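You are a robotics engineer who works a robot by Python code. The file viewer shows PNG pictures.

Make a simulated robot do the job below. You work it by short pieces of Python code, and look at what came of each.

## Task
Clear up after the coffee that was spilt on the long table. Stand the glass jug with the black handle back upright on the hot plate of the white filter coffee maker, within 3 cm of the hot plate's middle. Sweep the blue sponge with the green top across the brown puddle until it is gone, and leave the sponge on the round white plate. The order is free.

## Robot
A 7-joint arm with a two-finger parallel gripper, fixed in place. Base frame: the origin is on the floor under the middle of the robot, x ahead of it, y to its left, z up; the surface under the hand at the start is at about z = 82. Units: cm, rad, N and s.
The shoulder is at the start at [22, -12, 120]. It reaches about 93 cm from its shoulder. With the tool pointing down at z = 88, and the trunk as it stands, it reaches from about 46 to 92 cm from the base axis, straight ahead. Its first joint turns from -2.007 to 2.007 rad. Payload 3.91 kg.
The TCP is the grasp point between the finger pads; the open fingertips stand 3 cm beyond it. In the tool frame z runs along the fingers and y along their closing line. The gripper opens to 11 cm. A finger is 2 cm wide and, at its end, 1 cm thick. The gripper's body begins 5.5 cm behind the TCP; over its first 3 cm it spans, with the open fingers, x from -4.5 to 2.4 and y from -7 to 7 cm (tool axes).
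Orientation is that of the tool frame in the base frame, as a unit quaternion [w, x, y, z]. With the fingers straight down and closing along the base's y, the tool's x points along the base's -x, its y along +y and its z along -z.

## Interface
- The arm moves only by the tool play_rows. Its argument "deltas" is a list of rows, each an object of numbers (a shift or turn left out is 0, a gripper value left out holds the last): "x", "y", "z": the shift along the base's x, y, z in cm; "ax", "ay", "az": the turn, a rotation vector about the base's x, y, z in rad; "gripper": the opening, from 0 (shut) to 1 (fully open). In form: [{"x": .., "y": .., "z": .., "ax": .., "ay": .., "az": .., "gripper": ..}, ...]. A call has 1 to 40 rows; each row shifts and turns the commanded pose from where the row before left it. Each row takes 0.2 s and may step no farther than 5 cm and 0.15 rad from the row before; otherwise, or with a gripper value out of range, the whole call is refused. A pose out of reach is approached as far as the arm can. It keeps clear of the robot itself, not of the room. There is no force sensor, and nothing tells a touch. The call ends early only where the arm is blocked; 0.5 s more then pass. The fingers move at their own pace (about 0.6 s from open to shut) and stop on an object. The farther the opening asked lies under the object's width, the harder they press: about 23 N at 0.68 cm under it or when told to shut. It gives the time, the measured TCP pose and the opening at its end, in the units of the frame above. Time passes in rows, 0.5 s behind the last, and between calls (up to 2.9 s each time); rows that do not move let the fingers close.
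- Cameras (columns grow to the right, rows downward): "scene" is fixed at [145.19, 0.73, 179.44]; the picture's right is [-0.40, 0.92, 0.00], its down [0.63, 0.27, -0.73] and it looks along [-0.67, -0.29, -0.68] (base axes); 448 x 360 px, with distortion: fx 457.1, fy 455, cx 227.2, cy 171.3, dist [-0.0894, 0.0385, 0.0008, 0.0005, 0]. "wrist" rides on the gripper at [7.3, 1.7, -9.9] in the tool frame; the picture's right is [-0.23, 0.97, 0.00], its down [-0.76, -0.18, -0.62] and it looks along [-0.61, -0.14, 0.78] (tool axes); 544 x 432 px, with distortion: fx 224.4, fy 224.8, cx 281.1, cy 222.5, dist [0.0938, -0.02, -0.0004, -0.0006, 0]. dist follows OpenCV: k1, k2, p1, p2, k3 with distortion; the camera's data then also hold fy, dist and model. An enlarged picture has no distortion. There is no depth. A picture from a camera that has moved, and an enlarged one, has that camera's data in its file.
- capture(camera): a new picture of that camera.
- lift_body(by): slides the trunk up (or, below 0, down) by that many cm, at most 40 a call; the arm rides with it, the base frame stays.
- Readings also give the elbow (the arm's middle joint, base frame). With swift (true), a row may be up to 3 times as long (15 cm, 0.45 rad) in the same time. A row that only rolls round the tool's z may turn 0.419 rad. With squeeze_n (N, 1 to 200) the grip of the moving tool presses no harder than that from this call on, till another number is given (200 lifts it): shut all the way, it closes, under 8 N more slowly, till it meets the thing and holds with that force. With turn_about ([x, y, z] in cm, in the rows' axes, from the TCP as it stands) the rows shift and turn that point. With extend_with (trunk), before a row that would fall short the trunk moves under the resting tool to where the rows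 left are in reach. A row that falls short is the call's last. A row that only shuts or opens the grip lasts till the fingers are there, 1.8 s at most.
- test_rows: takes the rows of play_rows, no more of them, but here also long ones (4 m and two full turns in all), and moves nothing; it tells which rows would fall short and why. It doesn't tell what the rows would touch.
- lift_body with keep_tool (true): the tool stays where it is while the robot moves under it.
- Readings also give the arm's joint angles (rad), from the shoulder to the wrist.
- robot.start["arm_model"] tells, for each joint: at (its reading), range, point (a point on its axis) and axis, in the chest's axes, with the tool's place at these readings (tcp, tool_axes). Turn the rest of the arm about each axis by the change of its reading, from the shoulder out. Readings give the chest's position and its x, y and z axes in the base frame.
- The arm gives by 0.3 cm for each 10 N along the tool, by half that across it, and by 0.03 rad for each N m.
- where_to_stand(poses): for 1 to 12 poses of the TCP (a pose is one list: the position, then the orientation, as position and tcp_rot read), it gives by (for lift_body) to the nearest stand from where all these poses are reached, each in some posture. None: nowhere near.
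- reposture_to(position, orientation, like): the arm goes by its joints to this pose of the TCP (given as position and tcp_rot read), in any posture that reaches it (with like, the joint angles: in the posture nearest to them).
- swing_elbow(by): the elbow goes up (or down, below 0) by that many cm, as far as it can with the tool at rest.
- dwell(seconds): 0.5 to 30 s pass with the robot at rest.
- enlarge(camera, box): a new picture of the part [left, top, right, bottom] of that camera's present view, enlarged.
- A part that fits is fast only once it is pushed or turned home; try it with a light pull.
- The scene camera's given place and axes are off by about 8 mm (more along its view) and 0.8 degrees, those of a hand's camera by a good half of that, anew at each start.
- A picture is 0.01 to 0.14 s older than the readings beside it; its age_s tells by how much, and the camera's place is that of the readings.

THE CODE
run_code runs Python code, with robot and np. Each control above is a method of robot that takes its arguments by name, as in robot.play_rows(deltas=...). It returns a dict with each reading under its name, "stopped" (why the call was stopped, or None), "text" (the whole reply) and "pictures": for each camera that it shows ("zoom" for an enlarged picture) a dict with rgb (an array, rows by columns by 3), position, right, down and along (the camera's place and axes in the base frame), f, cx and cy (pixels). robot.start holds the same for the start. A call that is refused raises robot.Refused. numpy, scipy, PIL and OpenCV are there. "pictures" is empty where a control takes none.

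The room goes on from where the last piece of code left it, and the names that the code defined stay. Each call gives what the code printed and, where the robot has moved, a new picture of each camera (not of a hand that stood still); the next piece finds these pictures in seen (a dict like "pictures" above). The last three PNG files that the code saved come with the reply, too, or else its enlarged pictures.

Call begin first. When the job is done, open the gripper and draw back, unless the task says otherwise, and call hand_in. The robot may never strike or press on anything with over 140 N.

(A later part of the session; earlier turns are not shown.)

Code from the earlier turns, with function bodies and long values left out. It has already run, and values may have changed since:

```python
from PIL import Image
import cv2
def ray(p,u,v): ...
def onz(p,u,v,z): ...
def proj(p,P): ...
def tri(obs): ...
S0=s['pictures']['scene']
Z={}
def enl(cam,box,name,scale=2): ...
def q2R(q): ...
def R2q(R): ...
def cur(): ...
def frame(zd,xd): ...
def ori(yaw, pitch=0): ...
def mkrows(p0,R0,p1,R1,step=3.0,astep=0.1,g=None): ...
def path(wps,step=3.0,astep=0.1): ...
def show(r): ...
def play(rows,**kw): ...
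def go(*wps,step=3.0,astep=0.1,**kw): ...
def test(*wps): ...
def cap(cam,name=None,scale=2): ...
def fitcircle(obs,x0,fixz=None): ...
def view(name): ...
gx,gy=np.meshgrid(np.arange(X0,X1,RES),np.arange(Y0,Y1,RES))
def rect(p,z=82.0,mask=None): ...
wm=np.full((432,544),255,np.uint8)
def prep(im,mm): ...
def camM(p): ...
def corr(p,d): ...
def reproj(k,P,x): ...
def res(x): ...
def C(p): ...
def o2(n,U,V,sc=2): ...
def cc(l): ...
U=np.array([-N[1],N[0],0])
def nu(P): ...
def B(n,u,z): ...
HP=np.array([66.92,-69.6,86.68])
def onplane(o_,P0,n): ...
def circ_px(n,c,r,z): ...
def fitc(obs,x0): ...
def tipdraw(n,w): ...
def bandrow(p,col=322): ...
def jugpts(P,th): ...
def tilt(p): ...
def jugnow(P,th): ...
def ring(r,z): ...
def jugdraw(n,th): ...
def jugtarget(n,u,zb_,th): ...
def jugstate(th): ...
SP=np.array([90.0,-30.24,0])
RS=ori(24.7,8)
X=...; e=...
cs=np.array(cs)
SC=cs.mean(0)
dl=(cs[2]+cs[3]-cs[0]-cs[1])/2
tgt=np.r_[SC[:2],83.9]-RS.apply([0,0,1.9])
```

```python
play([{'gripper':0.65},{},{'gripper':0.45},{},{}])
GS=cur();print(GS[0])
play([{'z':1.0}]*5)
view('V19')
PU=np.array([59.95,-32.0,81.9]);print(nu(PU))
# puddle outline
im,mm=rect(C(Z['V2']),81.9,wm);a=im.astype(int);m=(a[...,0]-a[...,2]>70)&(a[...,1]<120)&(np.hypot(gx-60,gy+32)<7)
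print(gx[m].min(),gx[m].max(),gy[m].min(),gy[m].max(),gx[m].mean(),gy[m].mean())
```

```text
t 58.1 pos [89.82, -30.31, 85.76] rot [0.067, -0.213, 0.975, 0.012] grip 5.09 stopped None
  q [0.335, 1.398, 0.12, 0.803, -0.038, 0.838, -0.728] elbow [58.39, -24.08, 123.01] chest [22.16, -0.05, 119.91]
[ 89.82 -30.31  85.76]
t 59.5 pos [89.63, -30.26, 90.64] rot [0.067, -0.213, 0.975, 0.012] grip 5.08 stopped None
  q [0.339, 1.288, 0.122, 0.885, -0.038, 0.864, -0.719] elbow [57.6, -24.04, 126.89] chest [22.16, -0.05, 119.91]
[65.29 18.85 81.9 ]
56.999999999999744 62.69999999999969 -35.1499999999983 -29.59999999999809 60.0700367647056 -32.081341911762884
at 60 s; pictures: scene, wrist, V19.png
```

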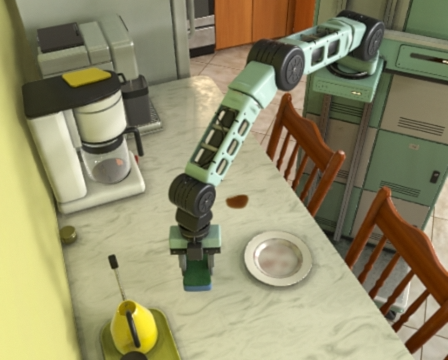

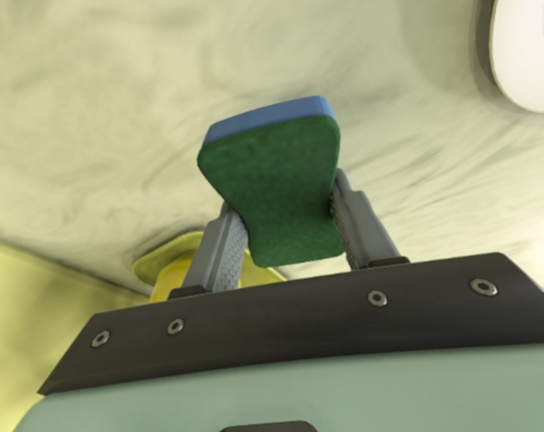

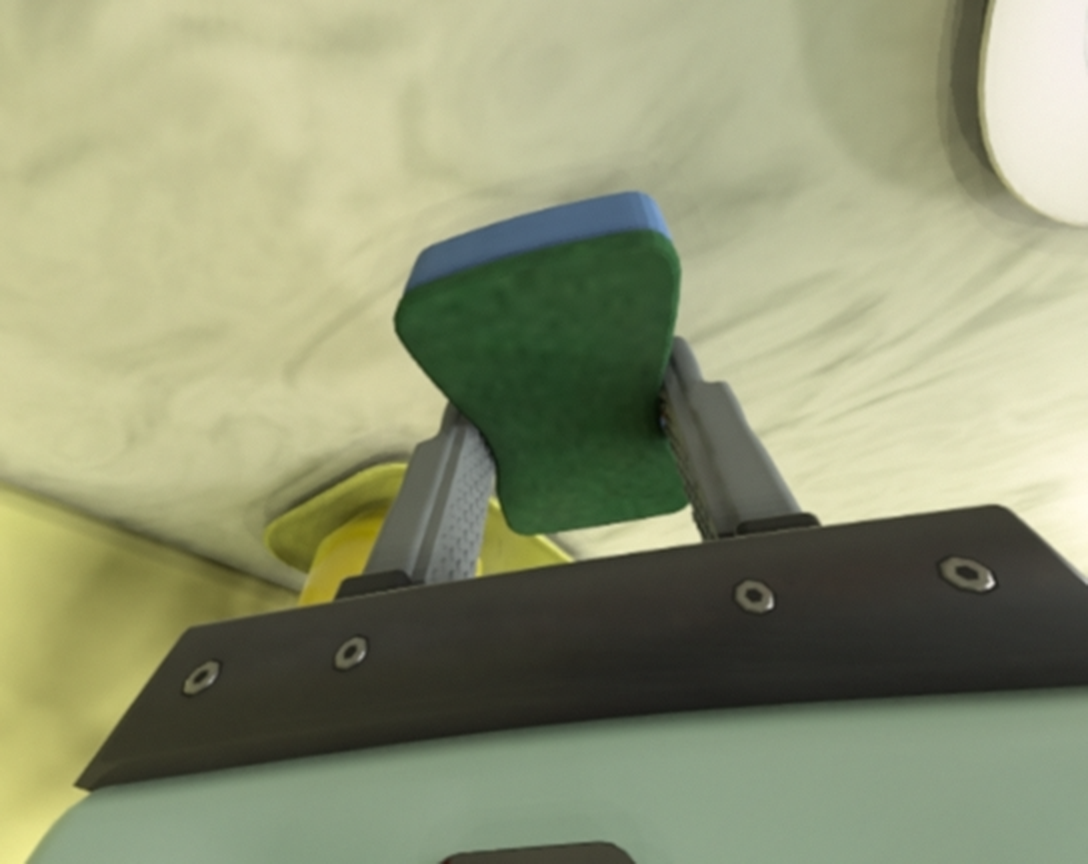

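```python
play([{'gripper':0.38},{}])
RW=ori(-44.2,8)
go(([78,-32,92],ori(0,8)),(B(65.1,9,90),RW),(B(65.1,9,87),RW),step=2.5,astep=0.1)
print(nu(cur()[0]))
view('V20');enl('scene',[175,145,275,225],'g20')
```

```text
t 60.5 pos [89.67, -30.27, 90.64] rot [0.067, -0.213, 0.975, 0.013] grip 4.41 stopped None
  q [0.339, 1.292, 0.122, 0.88, -0.037, 0.869, -0.719] elbow [57.86, -24.22, 126.9] chest [22.17, -0.05, 119.91]
t 64.5 pos [53.02, -38.95, 87.1] rot [0.065, 0.377, 0.924, -0.025] grip 4.41 stopped None
  q [0.726, 0.89, 0.017, 2.183, 0.269, -0.075, -0.215] elbow [45.96, -33.22, 140.97] chest [22.12, -0.07, 119.92]
[65.17  9.04 87.1 ]
at 65 s; pictures: scene, wrist, V20.png, g20.png
```

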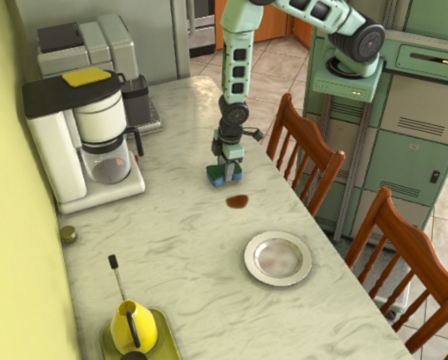

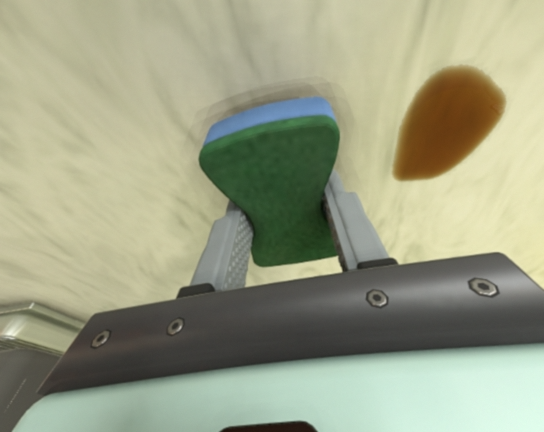

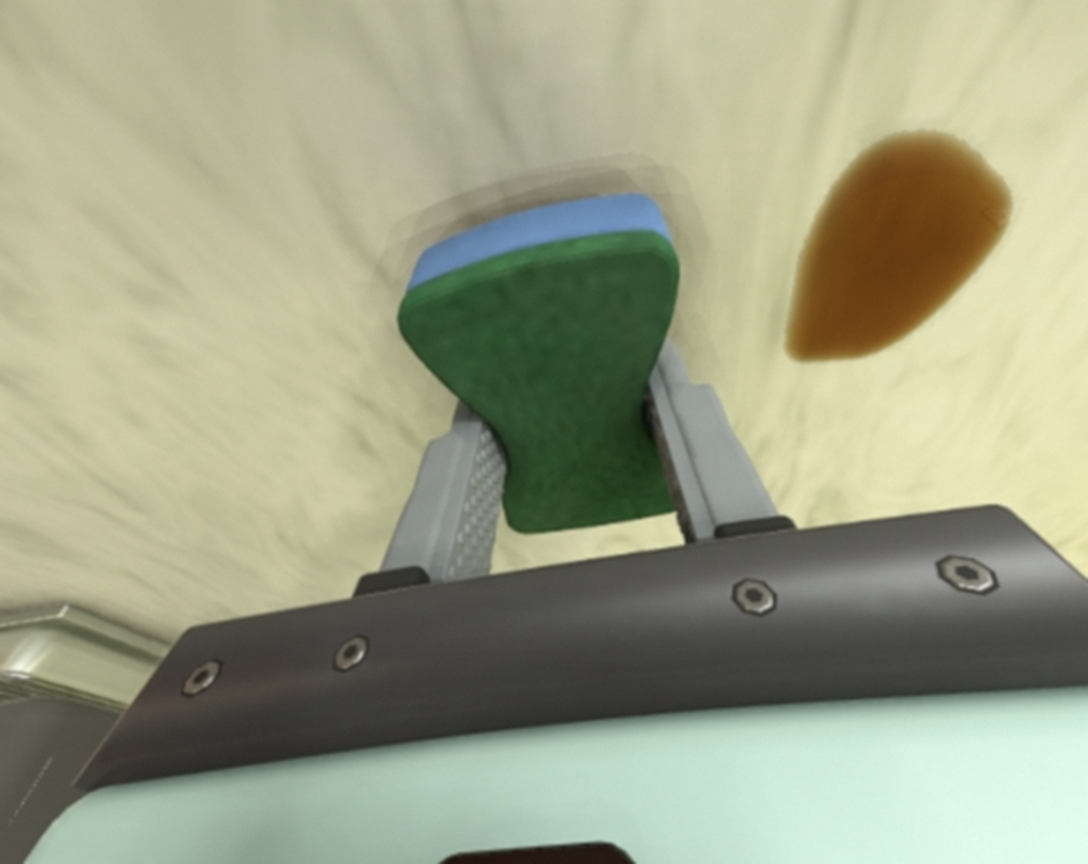

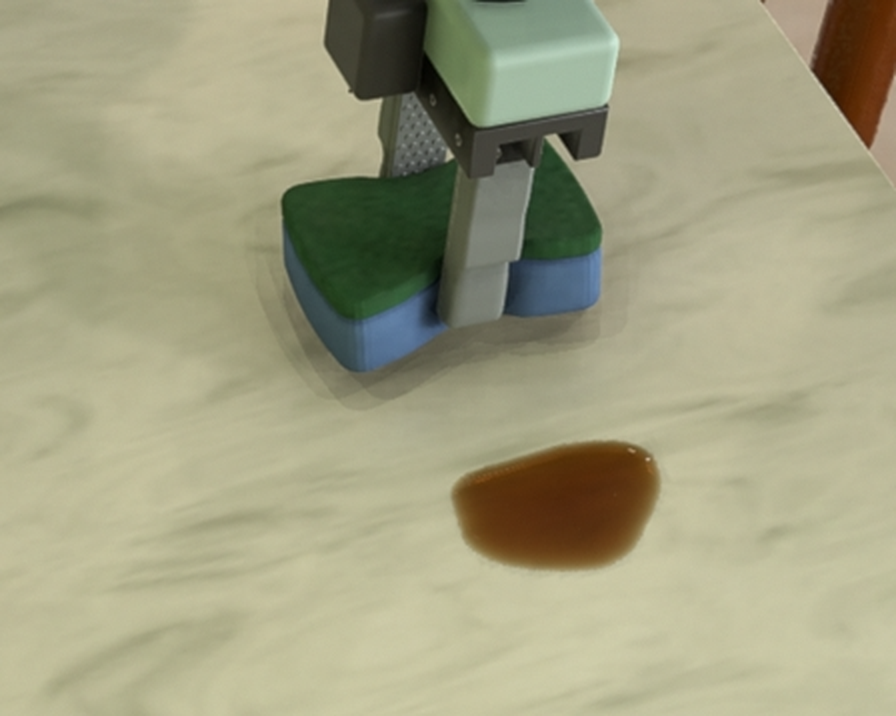

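```python
play([{'z':-0.42}]*4+[{}])
print(nu(cur()[0]))
def rel(d,n): 
    d=np.array(d,float)/n;return [{'x':float(d[0]),'y':float(d[1]),'z':float(d[2])} for _ in range(n)]
view('V21')
play(rel(U*18,20))
print(nu(cur()[0]))
view('V22');enl('scene',[190,160,300,248],'g22')
```

```text
t 65.6 pos [52.97, -39.14, 85.51] rot [0.065, 0.376, 0.924, -0.025] grip 4.41 stopped None
  q [0.74, 0.935, 0.026, 2.164, 0.26, -0.103, -0.216] elbow [46.17, -34.05, 139.57] chest [22.2, -0.17, 119.87]
[65.26  8.87 85.51]
t 70.1 pos [65.58, -26.34, 85.57] rot [0.064, 0.376, 0.924, -0.029] grip 4.41 stopped None
  q [0.18, 0.972, -0.124, 2.004, 0.517, 0.058, 0.014] elbow [54.86, -18.51, 138.37] chest [22.2, -0.15, 119.85]
[65.38 26.84 85.57]
at 70 s; pictures: scene, wrist, V21.png, V22.png, g22.png
```

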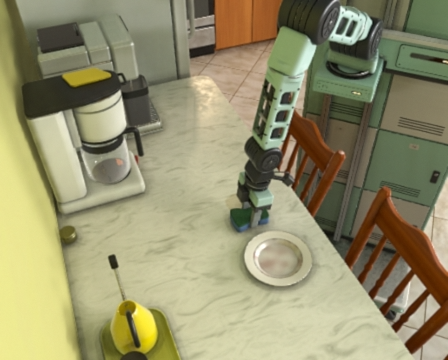

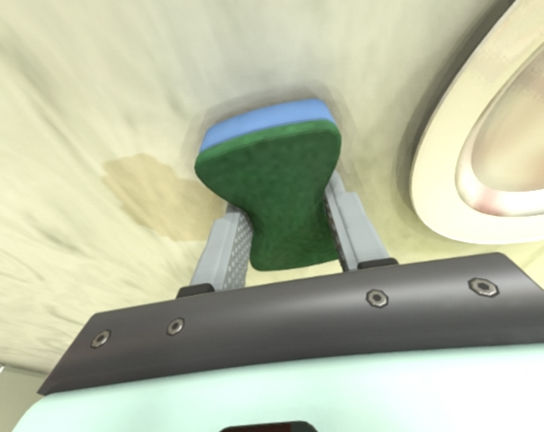

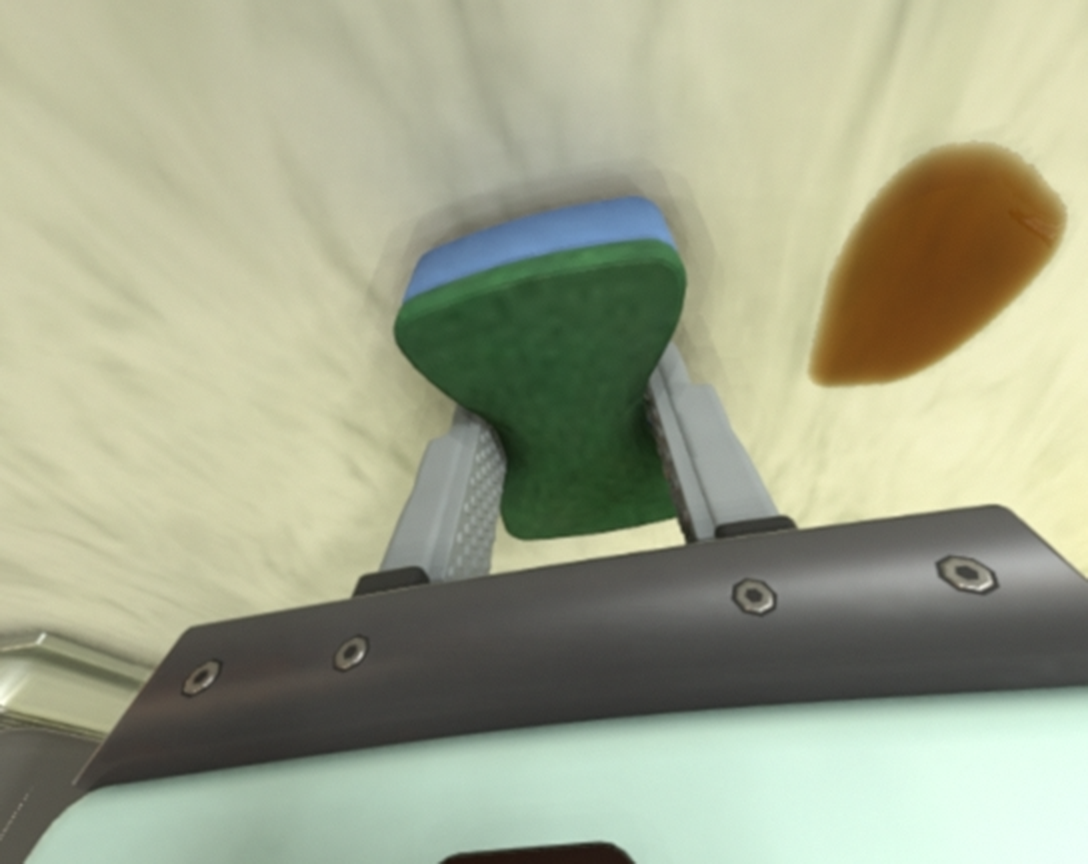

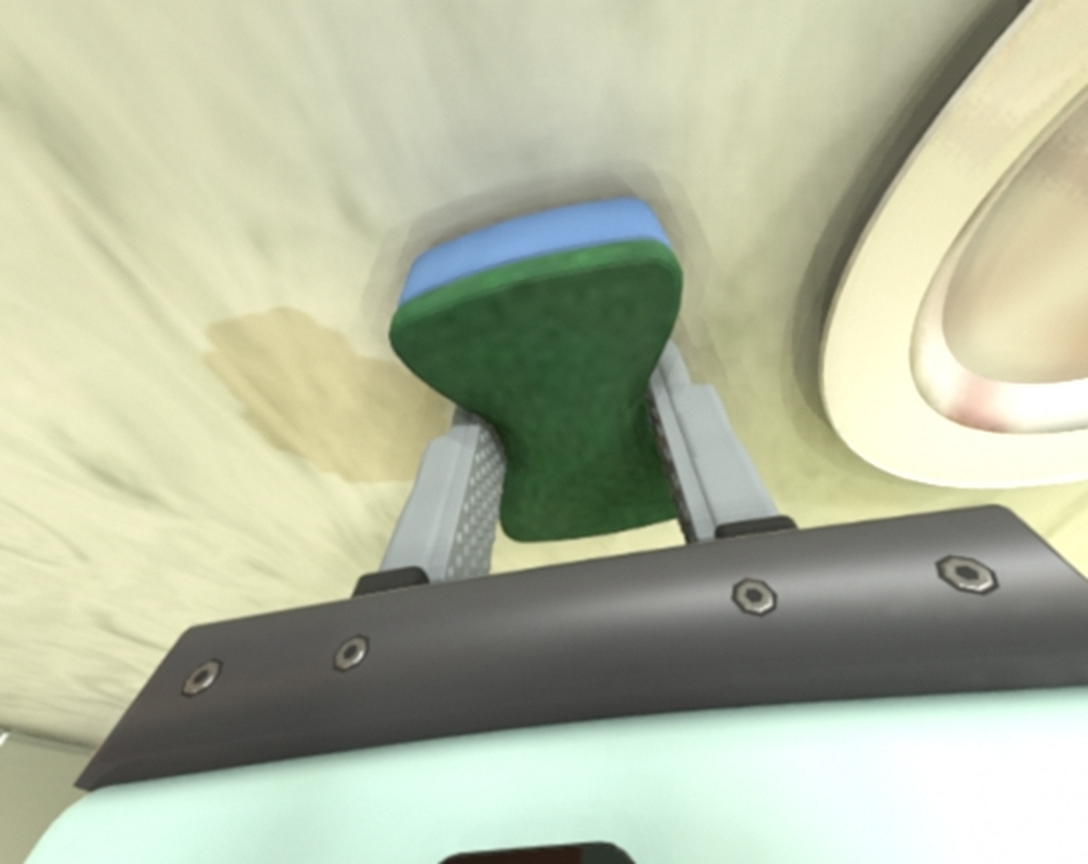

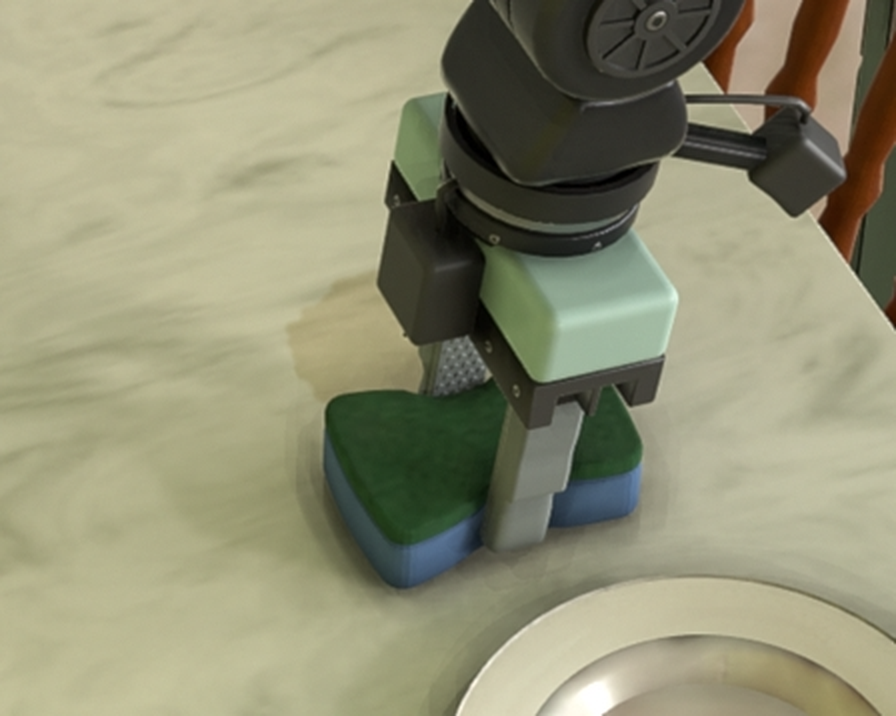

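```python
play([{'z':-0.08}]+rel(-U*18,18)+rel(U*18,18))
play(rel(-U*19,19))
print(nu(cur()[0]))
view('V23');enl('scene',[190,160,300,248],'g23')
```

```text
t 77.9 pos [65.44, -26.28, 85.35] rot [0.064, 0.376, 0.924, -0.029] grip 4.41 stopped None
  q [0.183, 0.974, -0.12, 2.004, 0.497, 0.052, 0.03] elbow [54.92, -18.47, 138.29] chest [22.2, -0.15, 119.86]
t 82.2 pos [52.37, -39.73, 85.46] rot [0.065, 0.375, 0.925, -0.025] grip 4.39 stopped None
  q [0.764, 0.937, 0.028, 2.164, 0.209, -0.105, -0.188] elbow [45.67, -35.05, 139.39] chest [22.2, -0.17, 119.85]
[65.24  8.03 85.46]
at 82 s; pictures: scene, wrist, V23.png, g23.png
```

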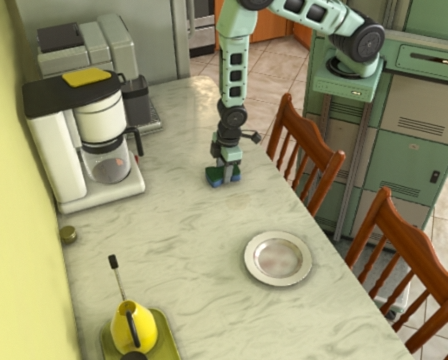

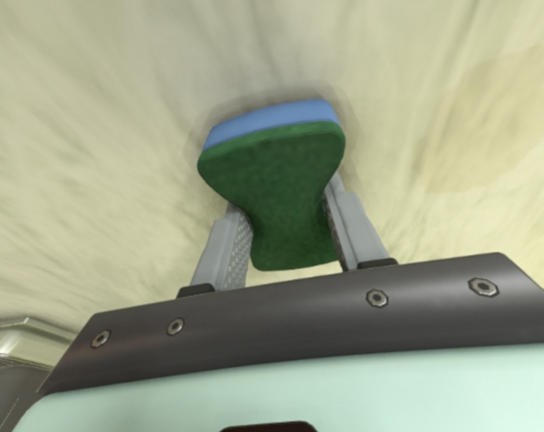

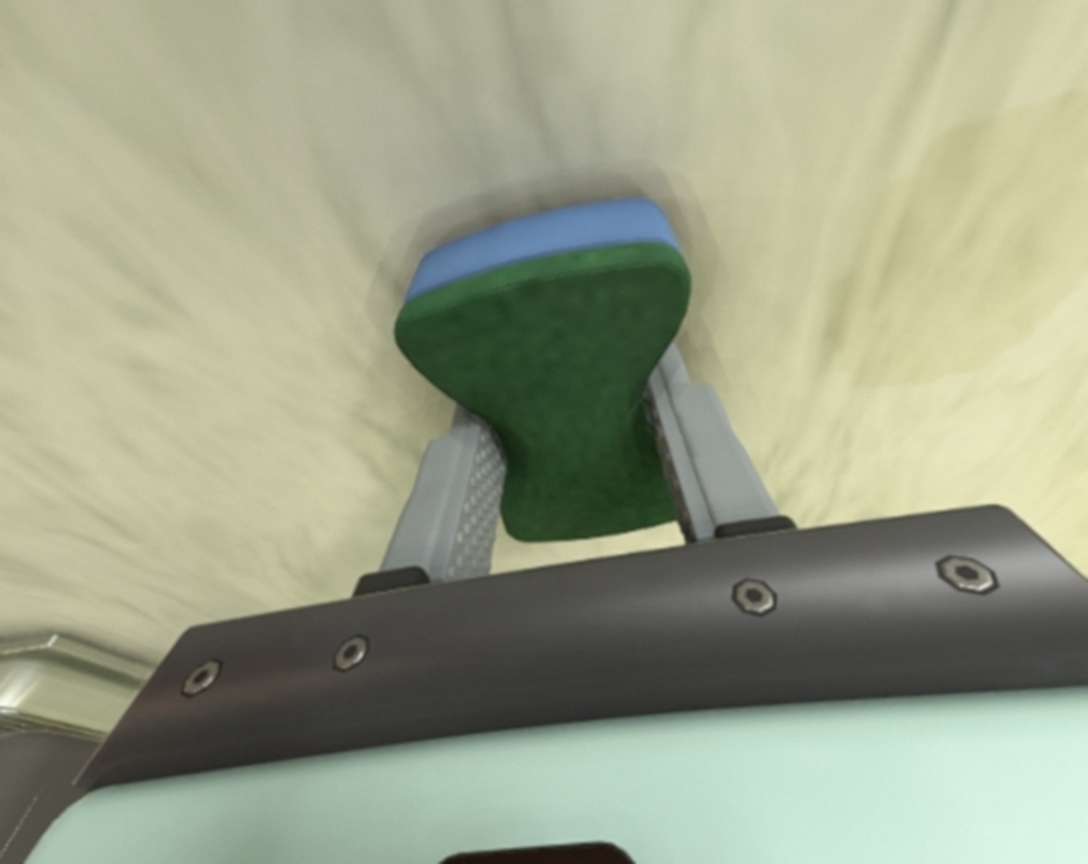

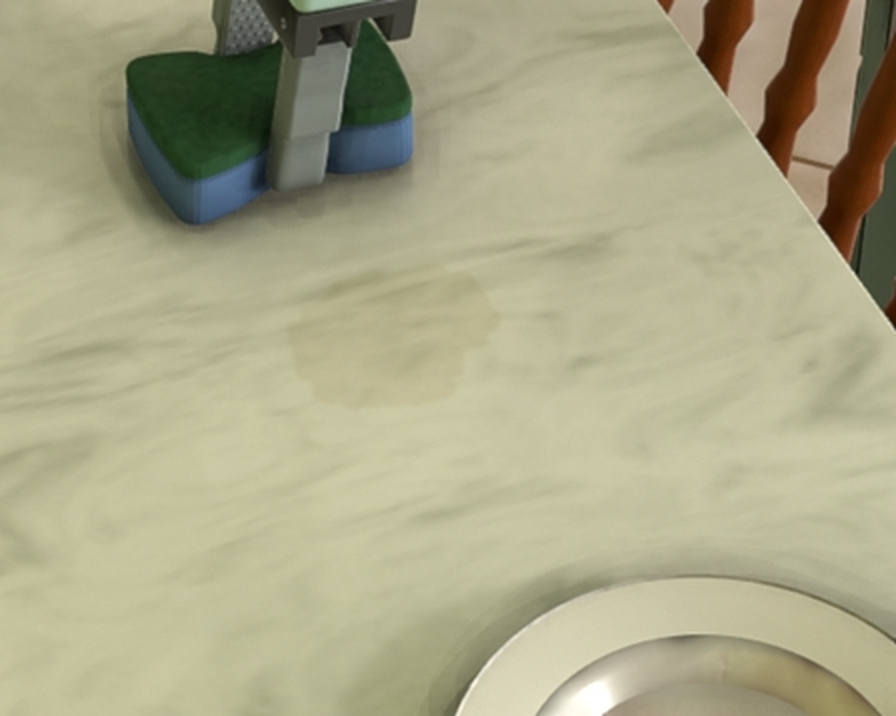

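```python
play([{'z':-0.1}]+rel(U*18,16)+rel(-U*18,16))
for i in range(2): play(rel(U*18,16)+rel(-U*18,16))
print(nu(cur()[0]))
view('V24');enl('scene',[190,160,300,248],'g24')
```

```text
t 89.3 pos [52.34, -39.68, 85.37] rot [0.065, 0.374, 0.925, -0.023] grip 4.39 stopped None
  q [0.764, 0.941, 0.028, 2.164, 0.192, -0.106, -0.173] elbow [45.97, -34.86, 139.43] chest [22.2, -0.16, 119.85]
t 96.2 pos [52.27, -39.7, 85.3] rot [0.065, 0.374, 0.925, -0.023] grip 4.39 stopped None
  q [0.778, 0.942, 0.042, 2.166, 0.288, -0.112, -0.274] elbow [45.97, -35.26, 139.28] chest [22.2, -0.17, 119.91]
t 102.9 pos [52.25, -39.67, 85.25] rot [0.065, 0.374, 0.925, -0.023] grip 4.43 stopped None
  q [0.778, 0.944, 0.04, 2.166, 0.267, -0.113, -0.253] elbow [45.66, -35.08, 139.27] chest [22.2, -0.16, 119.91]
[65.12  7.99 85.25]
at 103 s; pictures: scene, wrist, V24.png, g24.png
```

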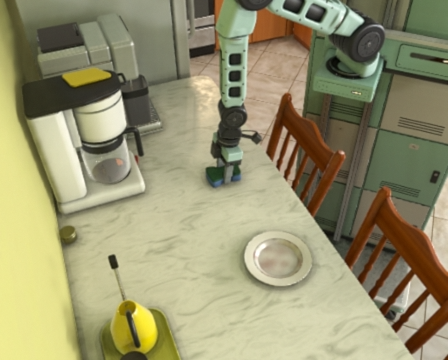

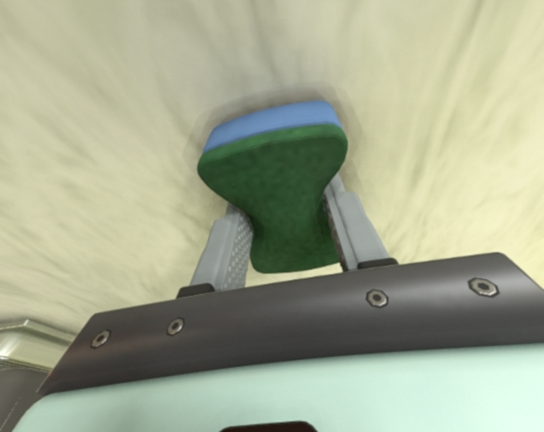

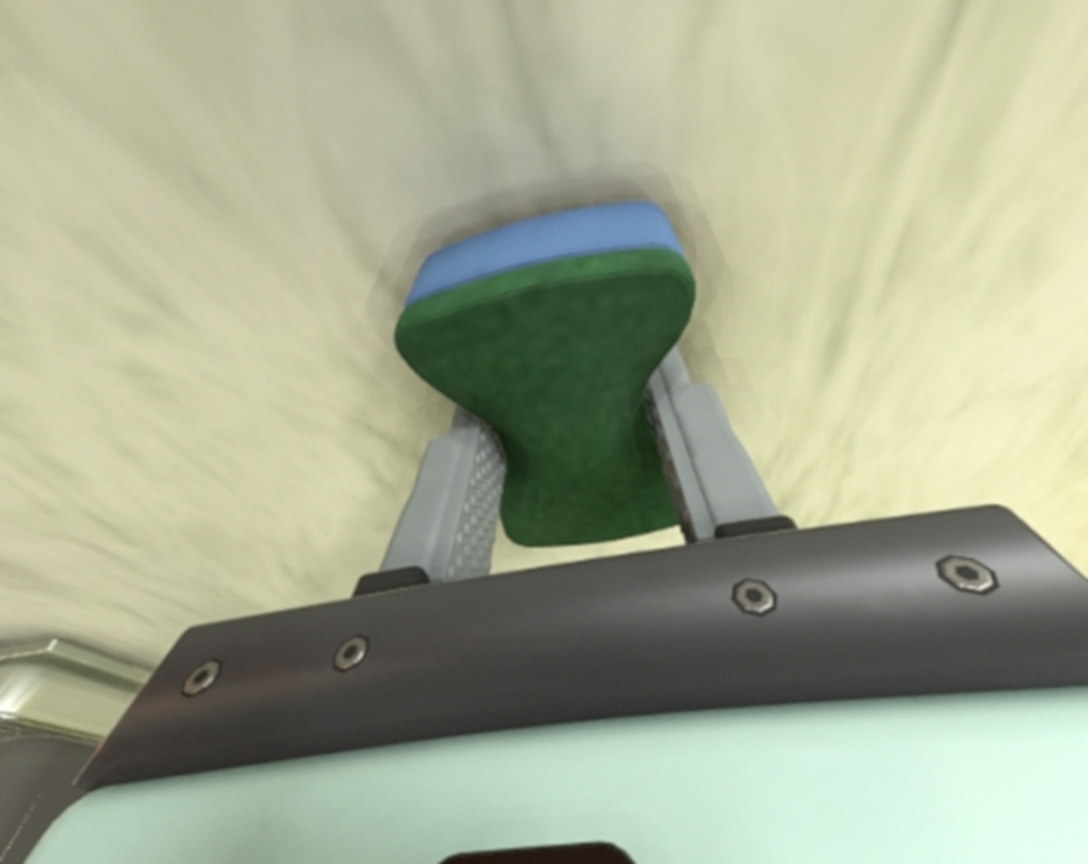

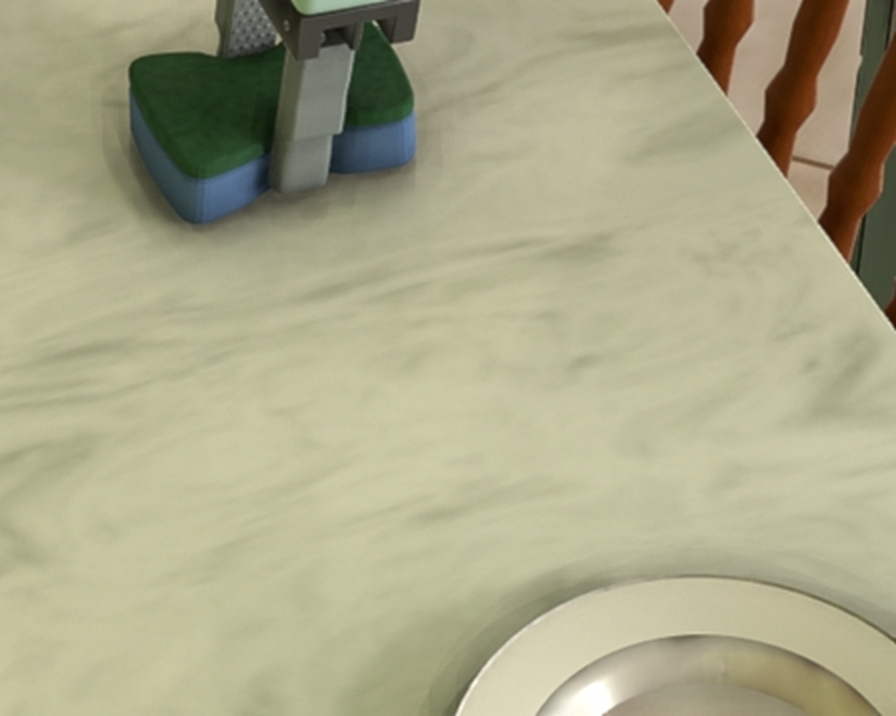

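```python
play([{'z':0.08}]+rel(U*18,16)+rel(-U*18,16))
play(rel([0,0,1.5],3)+rel(-U*4+[0,0,6],4))
view('V25');z=enl('scene',[190,160,300,248],'g25')
def enh(n):
    a=cv2.GaussianBlur(Z[n]['rgb'].astype(np.float32),(0,0),1.2);r=np.log((a[...,0]+1)/(a[...,1]+1))
    return np.clip(128+(r-np.median(r))*2500,0,255).astype(np.uint8)
Image.fromarray(np.hstack([enh('g23'),enh('g25')])).save('enh.png')
print('outer',fitc([('sp0',[(443,400),(480,315),(550,272),(630,260),(740,292),(810,365),(828,430),(790,520),(660,574),(540,545),(470,475)]),('V3',[(650,255),(675,165),(740,90),(830,57),(900,80),(921,150),(890,235),(820,308),(730,340),(675,315)]),('V22',[(822,375),(860,458),(980,488),(900,170),(1030,0)])],[75.4,-14.8,83.5,8.4]))
print('well top',fitc([('sp0',[(493,400),(530,330),(625,302),(720,335),(775,425),(740,500),(645,530),(540,490)]),('V3',[(682,245),(720,160),(815,112),(877,170),(840,255),(745,312)]),('V22',[(911,355),(940,415),(1020,433),(960,225)])],[75.4,-14.8,83.2,6]))
print('well floor',fitc([('sp0',[(522,425),(555,358),(630,335),(710,365),(747,435),(700,505)]),('V22',[(944,320),(975,372),(1040,383),(985,205)]),('V3',[(696,235),(725,172),(795,130),(848,175),(815,258),(750,291)])],[75.4,-14.8,82.4,5]))
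```

```text
t 109.9 pos [52.16, -39.78, 85.38] rot [0.065, 0.374, 0.925, -0.023] grip 4.41 stopped None
  q [0.773, 0.941, 0.035, 2.166, 0.246, -0.108, -0.232] elbow [45.56, -35.28, 139.79] chest [22.2, -0.17, 119.9]
t 111.9 pos [49.3, -42.6, 92.84] rot [0.065, 0.375, 0.924, -0.025] grip 4.43 stopped None
  q [0.857, 0.735, 0.009, 2.234, 0.194, 0.035, -0.274] elbow [40.64, -33.54, 145.72] chest [22.2, -0.18, 119.9]
outer (array([ 75.49, -14.82,  83.57,   8.39]), np.float64(0.37487758170602226))
well top (array([ 75.52, -14.81,  83.29,   6.13]), np.float64(0.3388760462149491))
well floor (array([ 75.46, -14.73,  82.31,   4.98]), np.float64(0.20253135402161268))
at 112 s; pictures: scene, wrist, V25.png, g25.png, enh.png
```

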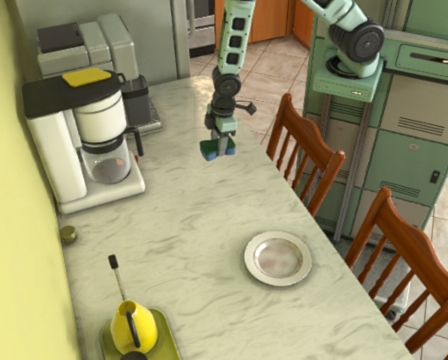

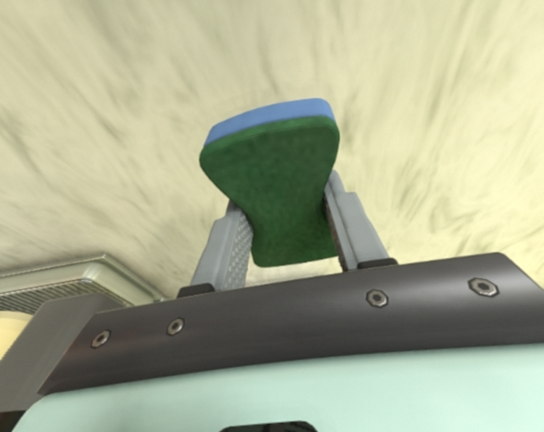

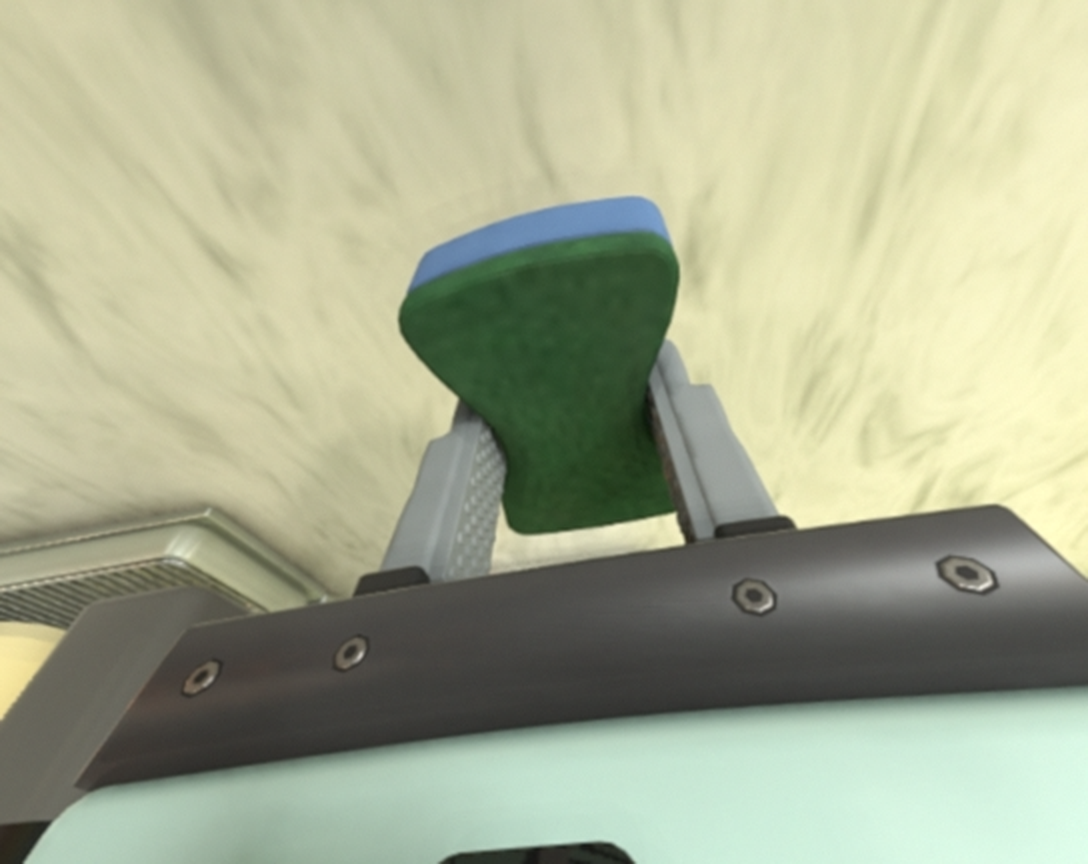

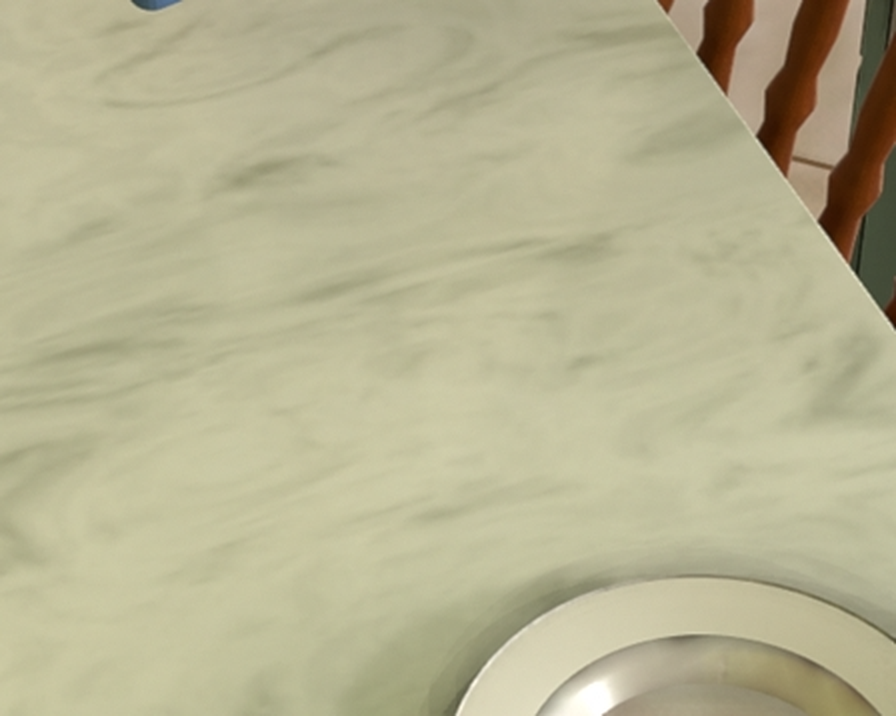

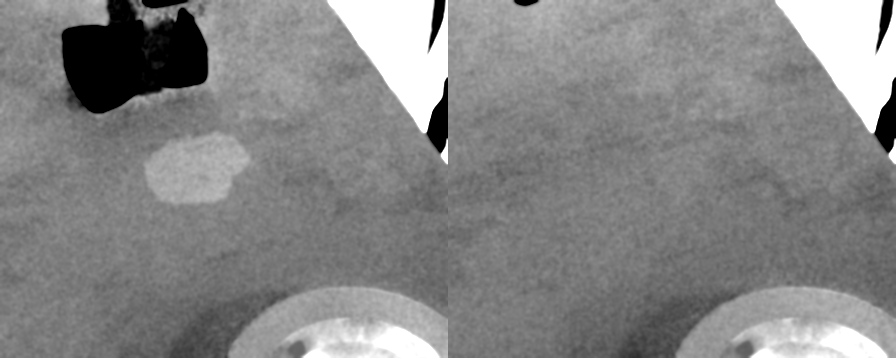

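```python
off=GS[0]-np.r_[SC[:2],GS[0][2]]
PL=np.array([75.48,-14.8,0])+off
go((PL+[0,0,92.8],RS),(PL+[0,0,88],RS),step=2.5)
go((PL+[0,0,86.55],RS),step=0.4)
view('V26');enl('scene',[230,205,330,295],'g26')
```

```text
t 115.9 pos [75.48, -14.82, 87.95] rot [0.071, -0.213, 0.974, 0.015] grip 4.43 stopped None
  q [0.141, 0.984, 0.082, 1.754, 0.007, 0.276, -0.536] elbow [55.48, -16.5, 137.8] chest [22.24, -0.13, 119.85]
t 117.1 pos [75.19, -14.92, 86.52] rot [0.065, -0.212, 0.975, 0.015] grip 4.43 stopped None
  q [0.136, 1.018, 0.077, 1.74, 0.005, 0.269, -0.532] elbow [56.13, -16.45, 136.65] chest [22.24, -0.13, 119.84]
at 117 s; pictures: scene, wrist, V26.png, g26.png
```

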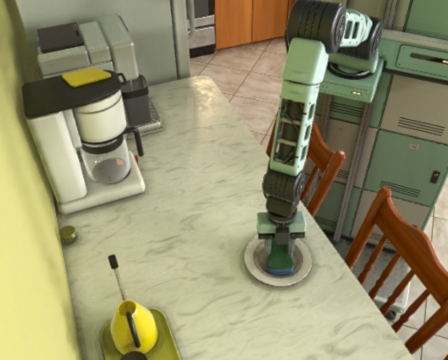

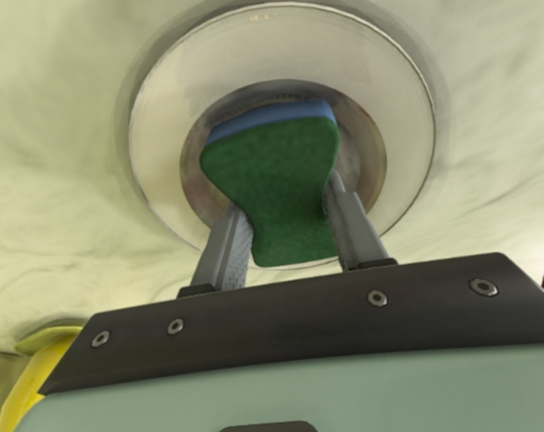

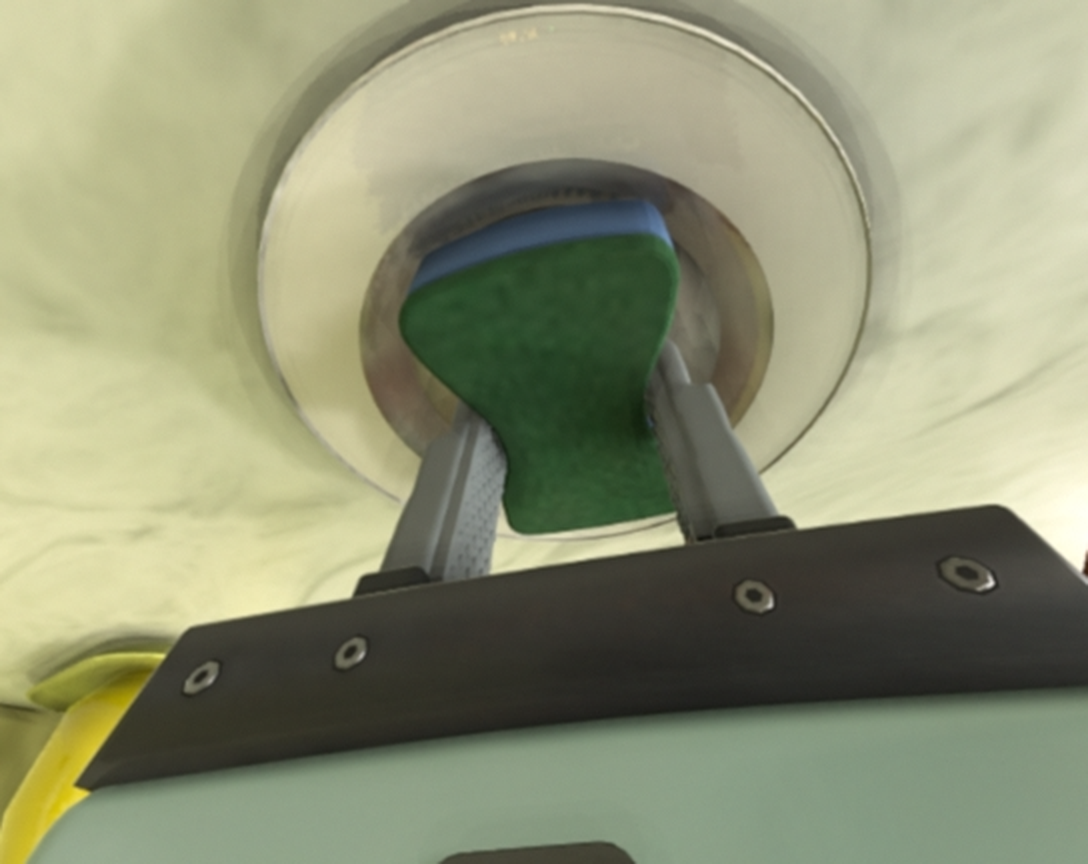

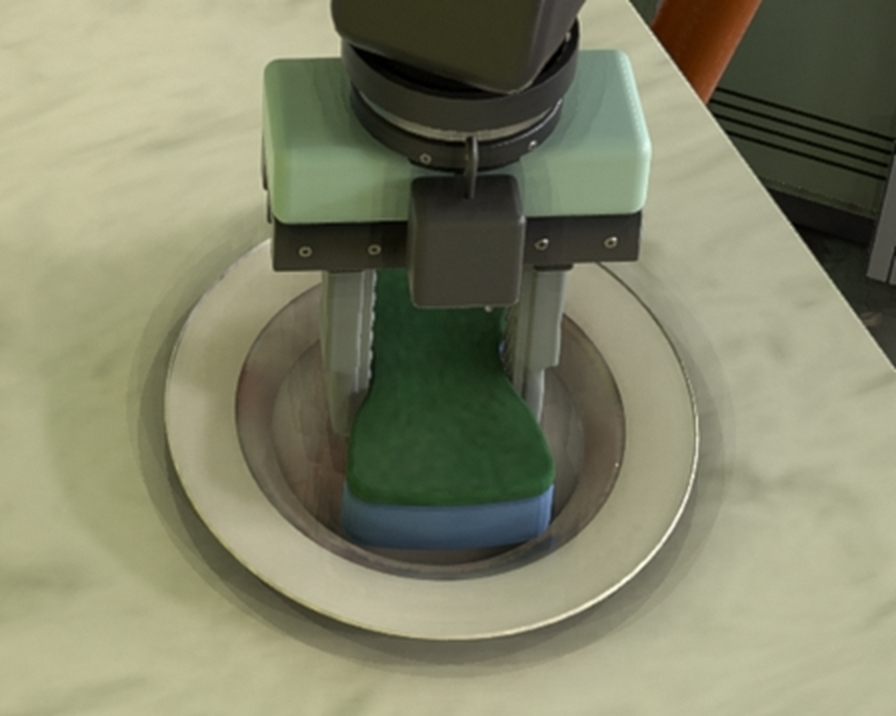

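```python
play([{'gripper':0.48},{},{'gripper':0.58},{},{'gripper':0.74},{},{}])
play(rel([0,0,4],4)+rel([0,0,9],3))
play([{'gripper':1.0}])
go(([60,-30,116],ori(-10,5)),step=3)
view('V27');enl('scene',[170,185,320,310],'f1');enl('scene',[45,115,165,215],'f2');enl('wrist',[50,120,190,250],'f3')
```

```text
t 119.2 pos [75.13, -14.94, 86.41] rot [0.069, -0.212, 0.975, 0.017] grip 8.19 stopped None
  q [0.143, 1.018, 0.084, 1.744, 0.005, 0.26, -0.536] elbow [56.23, -16.64, 136.89] chest [22.24, -0.13, 119.84]
t 121.0 pos [74.96, -14.89, 99.48] rot [0.069, -0.212, 0.975, 0.017] grip 8.19 stopped None
  q [0.159, 0.737, 0.099, 1.819, 0.009, 0.466, -0.522] elbow [49.95, -16.18, 145.89] chest [22.22, -0.13, 119.84]
t 121.8 pos [74.96, -14.89, 99.48] rot [0.069, -0.211, 0.975, 0.016] grip 10.98 stopped None
  q [0.159, 0.737, 0.101, 1.817, 0.009, 0.468, -0.524] elbow [49.95, -16.18, 145.89] chest [22.23, -0.13, 119.84]
t 124.1 pos [60.23, -30.23, 116.25] rot [0.043, 0.084, 0.996, -0.004] grip 10.98 stopped None
  q [0.361, 0.236, -0.11, 2.056, 0.073, 0.77, -0.349] elbow [33.46, -16.73, 156.31] chest [22.2, -0.14, 119.85]
at 124 s; pictures: scene, wrist, f1.png, f2.png, f3.png
```

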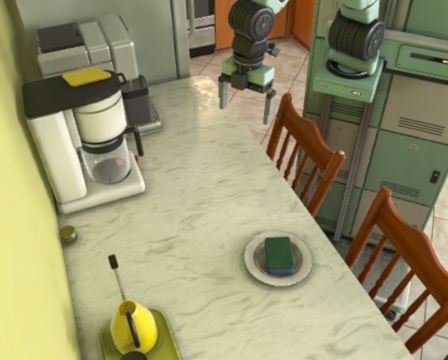

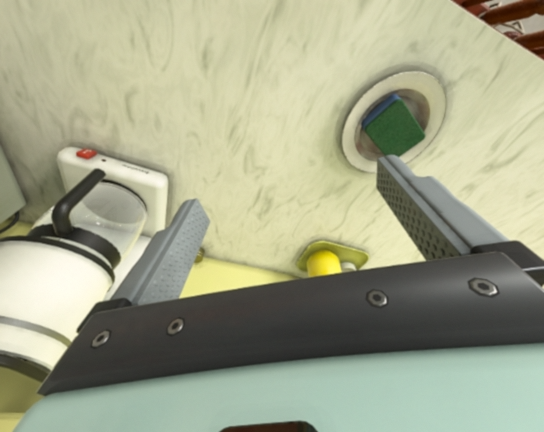

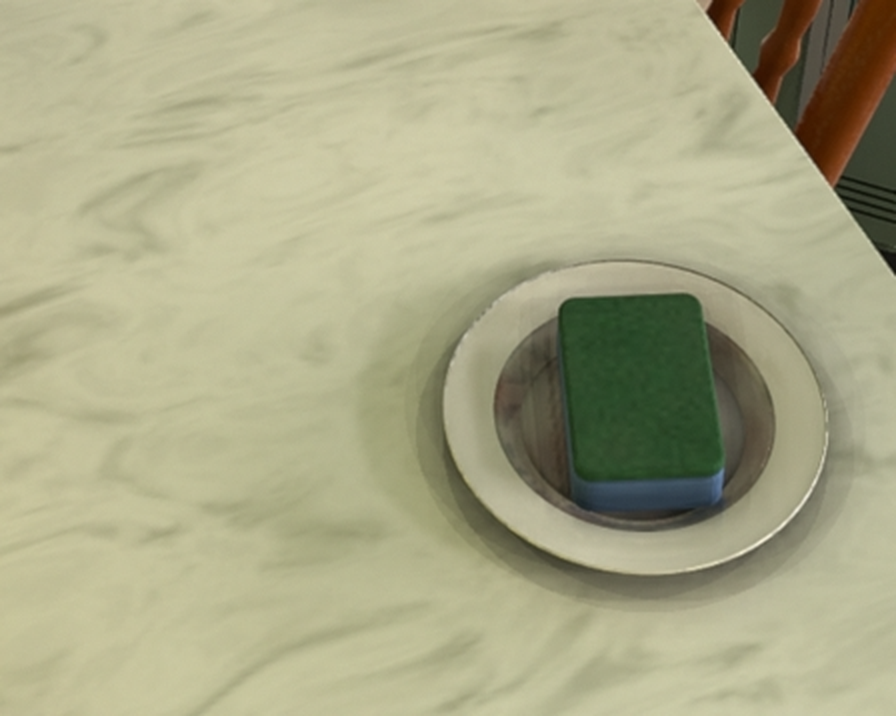

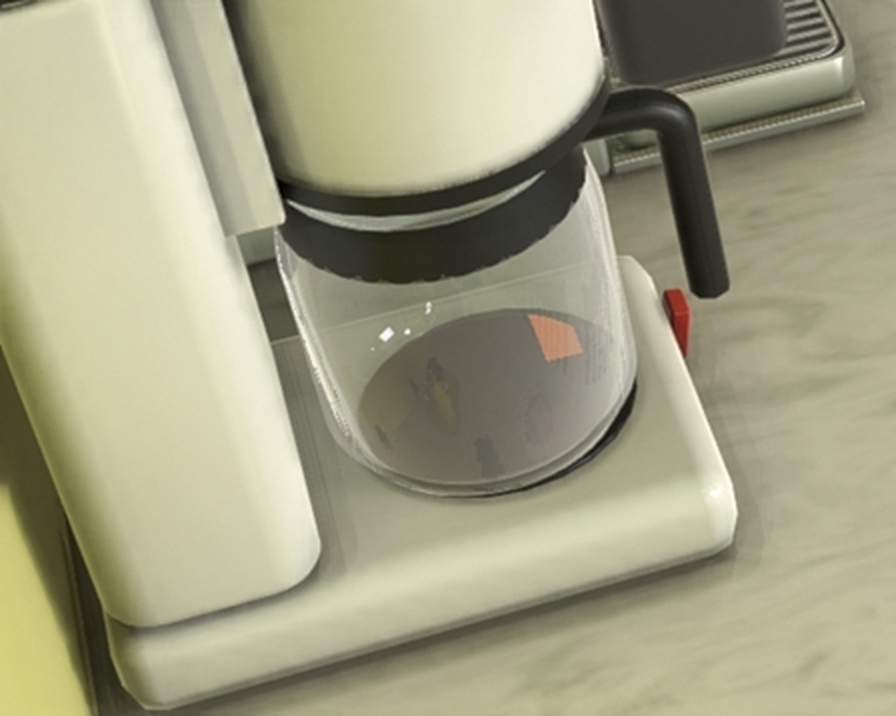

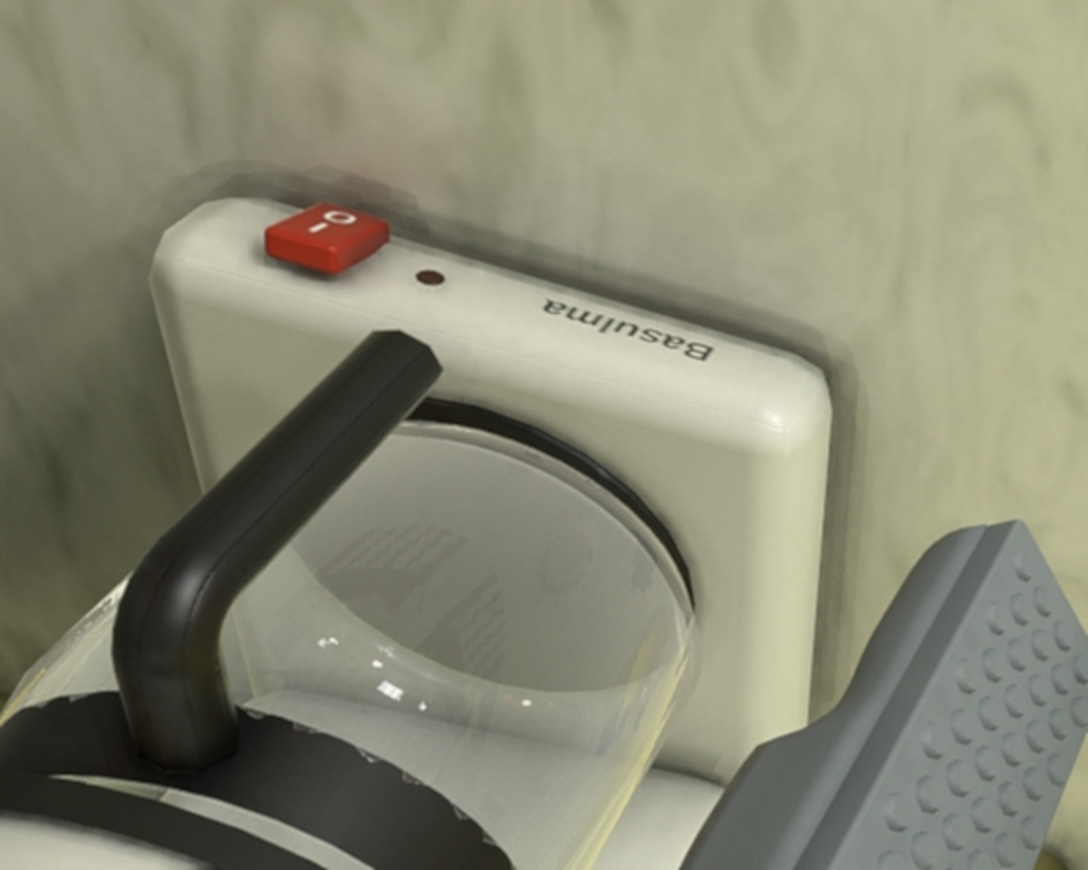

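```python
a,e1=tri([o2('f2',709,287),o2('f3',405,358)]);b,e2=tri([o2('f2',672,112),o2('f3',168,615)])
print('tip',nu(a),e1,'bend',nu(b),e2)
print('jug centre offset from hot plate middle ~',nu(a)[:2]+[9.95,0]-nu(HP)[:2])
c,e=fitcircle([o2('f2',*p) for p in [(310,261),(350,277),(400,283),(450,277),(500,259),(550,228)]]+[o2('f3',*p) for p in [(60,694),(270,715),(400,770),(480,835)]],[67,-70,98.7,5.8]);print(c,e,np.linalg.norm(c[:2]-HP[:2]))
S9=cap('scene');d=np.abs(S9['rgb'].astype(int)-S0['rgb']).max(2)
Image.fromarray(np.hstack([S0['rgb'],S9['rgb'],np.repeat(np.clip(d*4,0,255).astype(np.uint8)[...,None],3,2)])).save('diff.png')
```

```text
tip [87.   -3.02 89.68] [0.0, 0.0] bend [87.24 -2.76 99.33] [0.1, 0.1]
jug centre offset from hot plate middle ~ [0.45 0.22]
[ 67.32 -69.88  98.33   5.84] 0.06671852703403935 0.4885302564281532
at 124 s; pictures: diff.png
```

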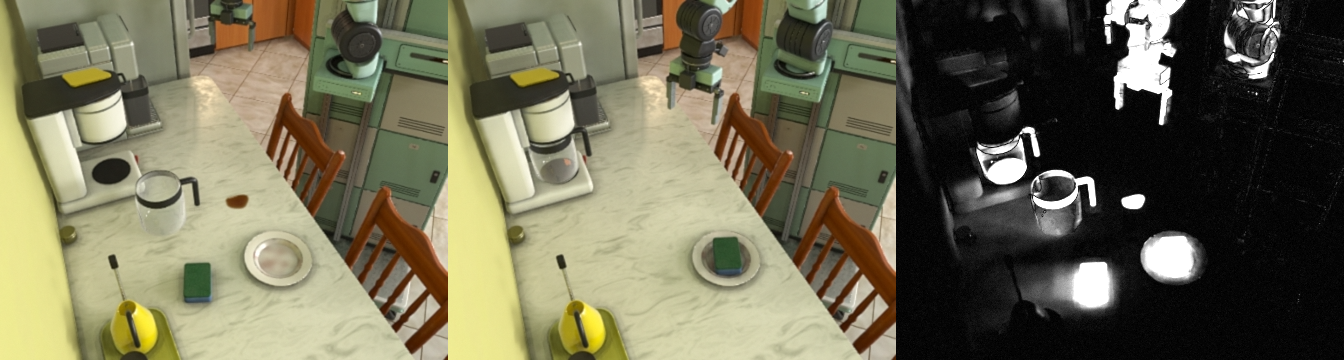

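Request:
hand_in()

```text
Handed in.
```

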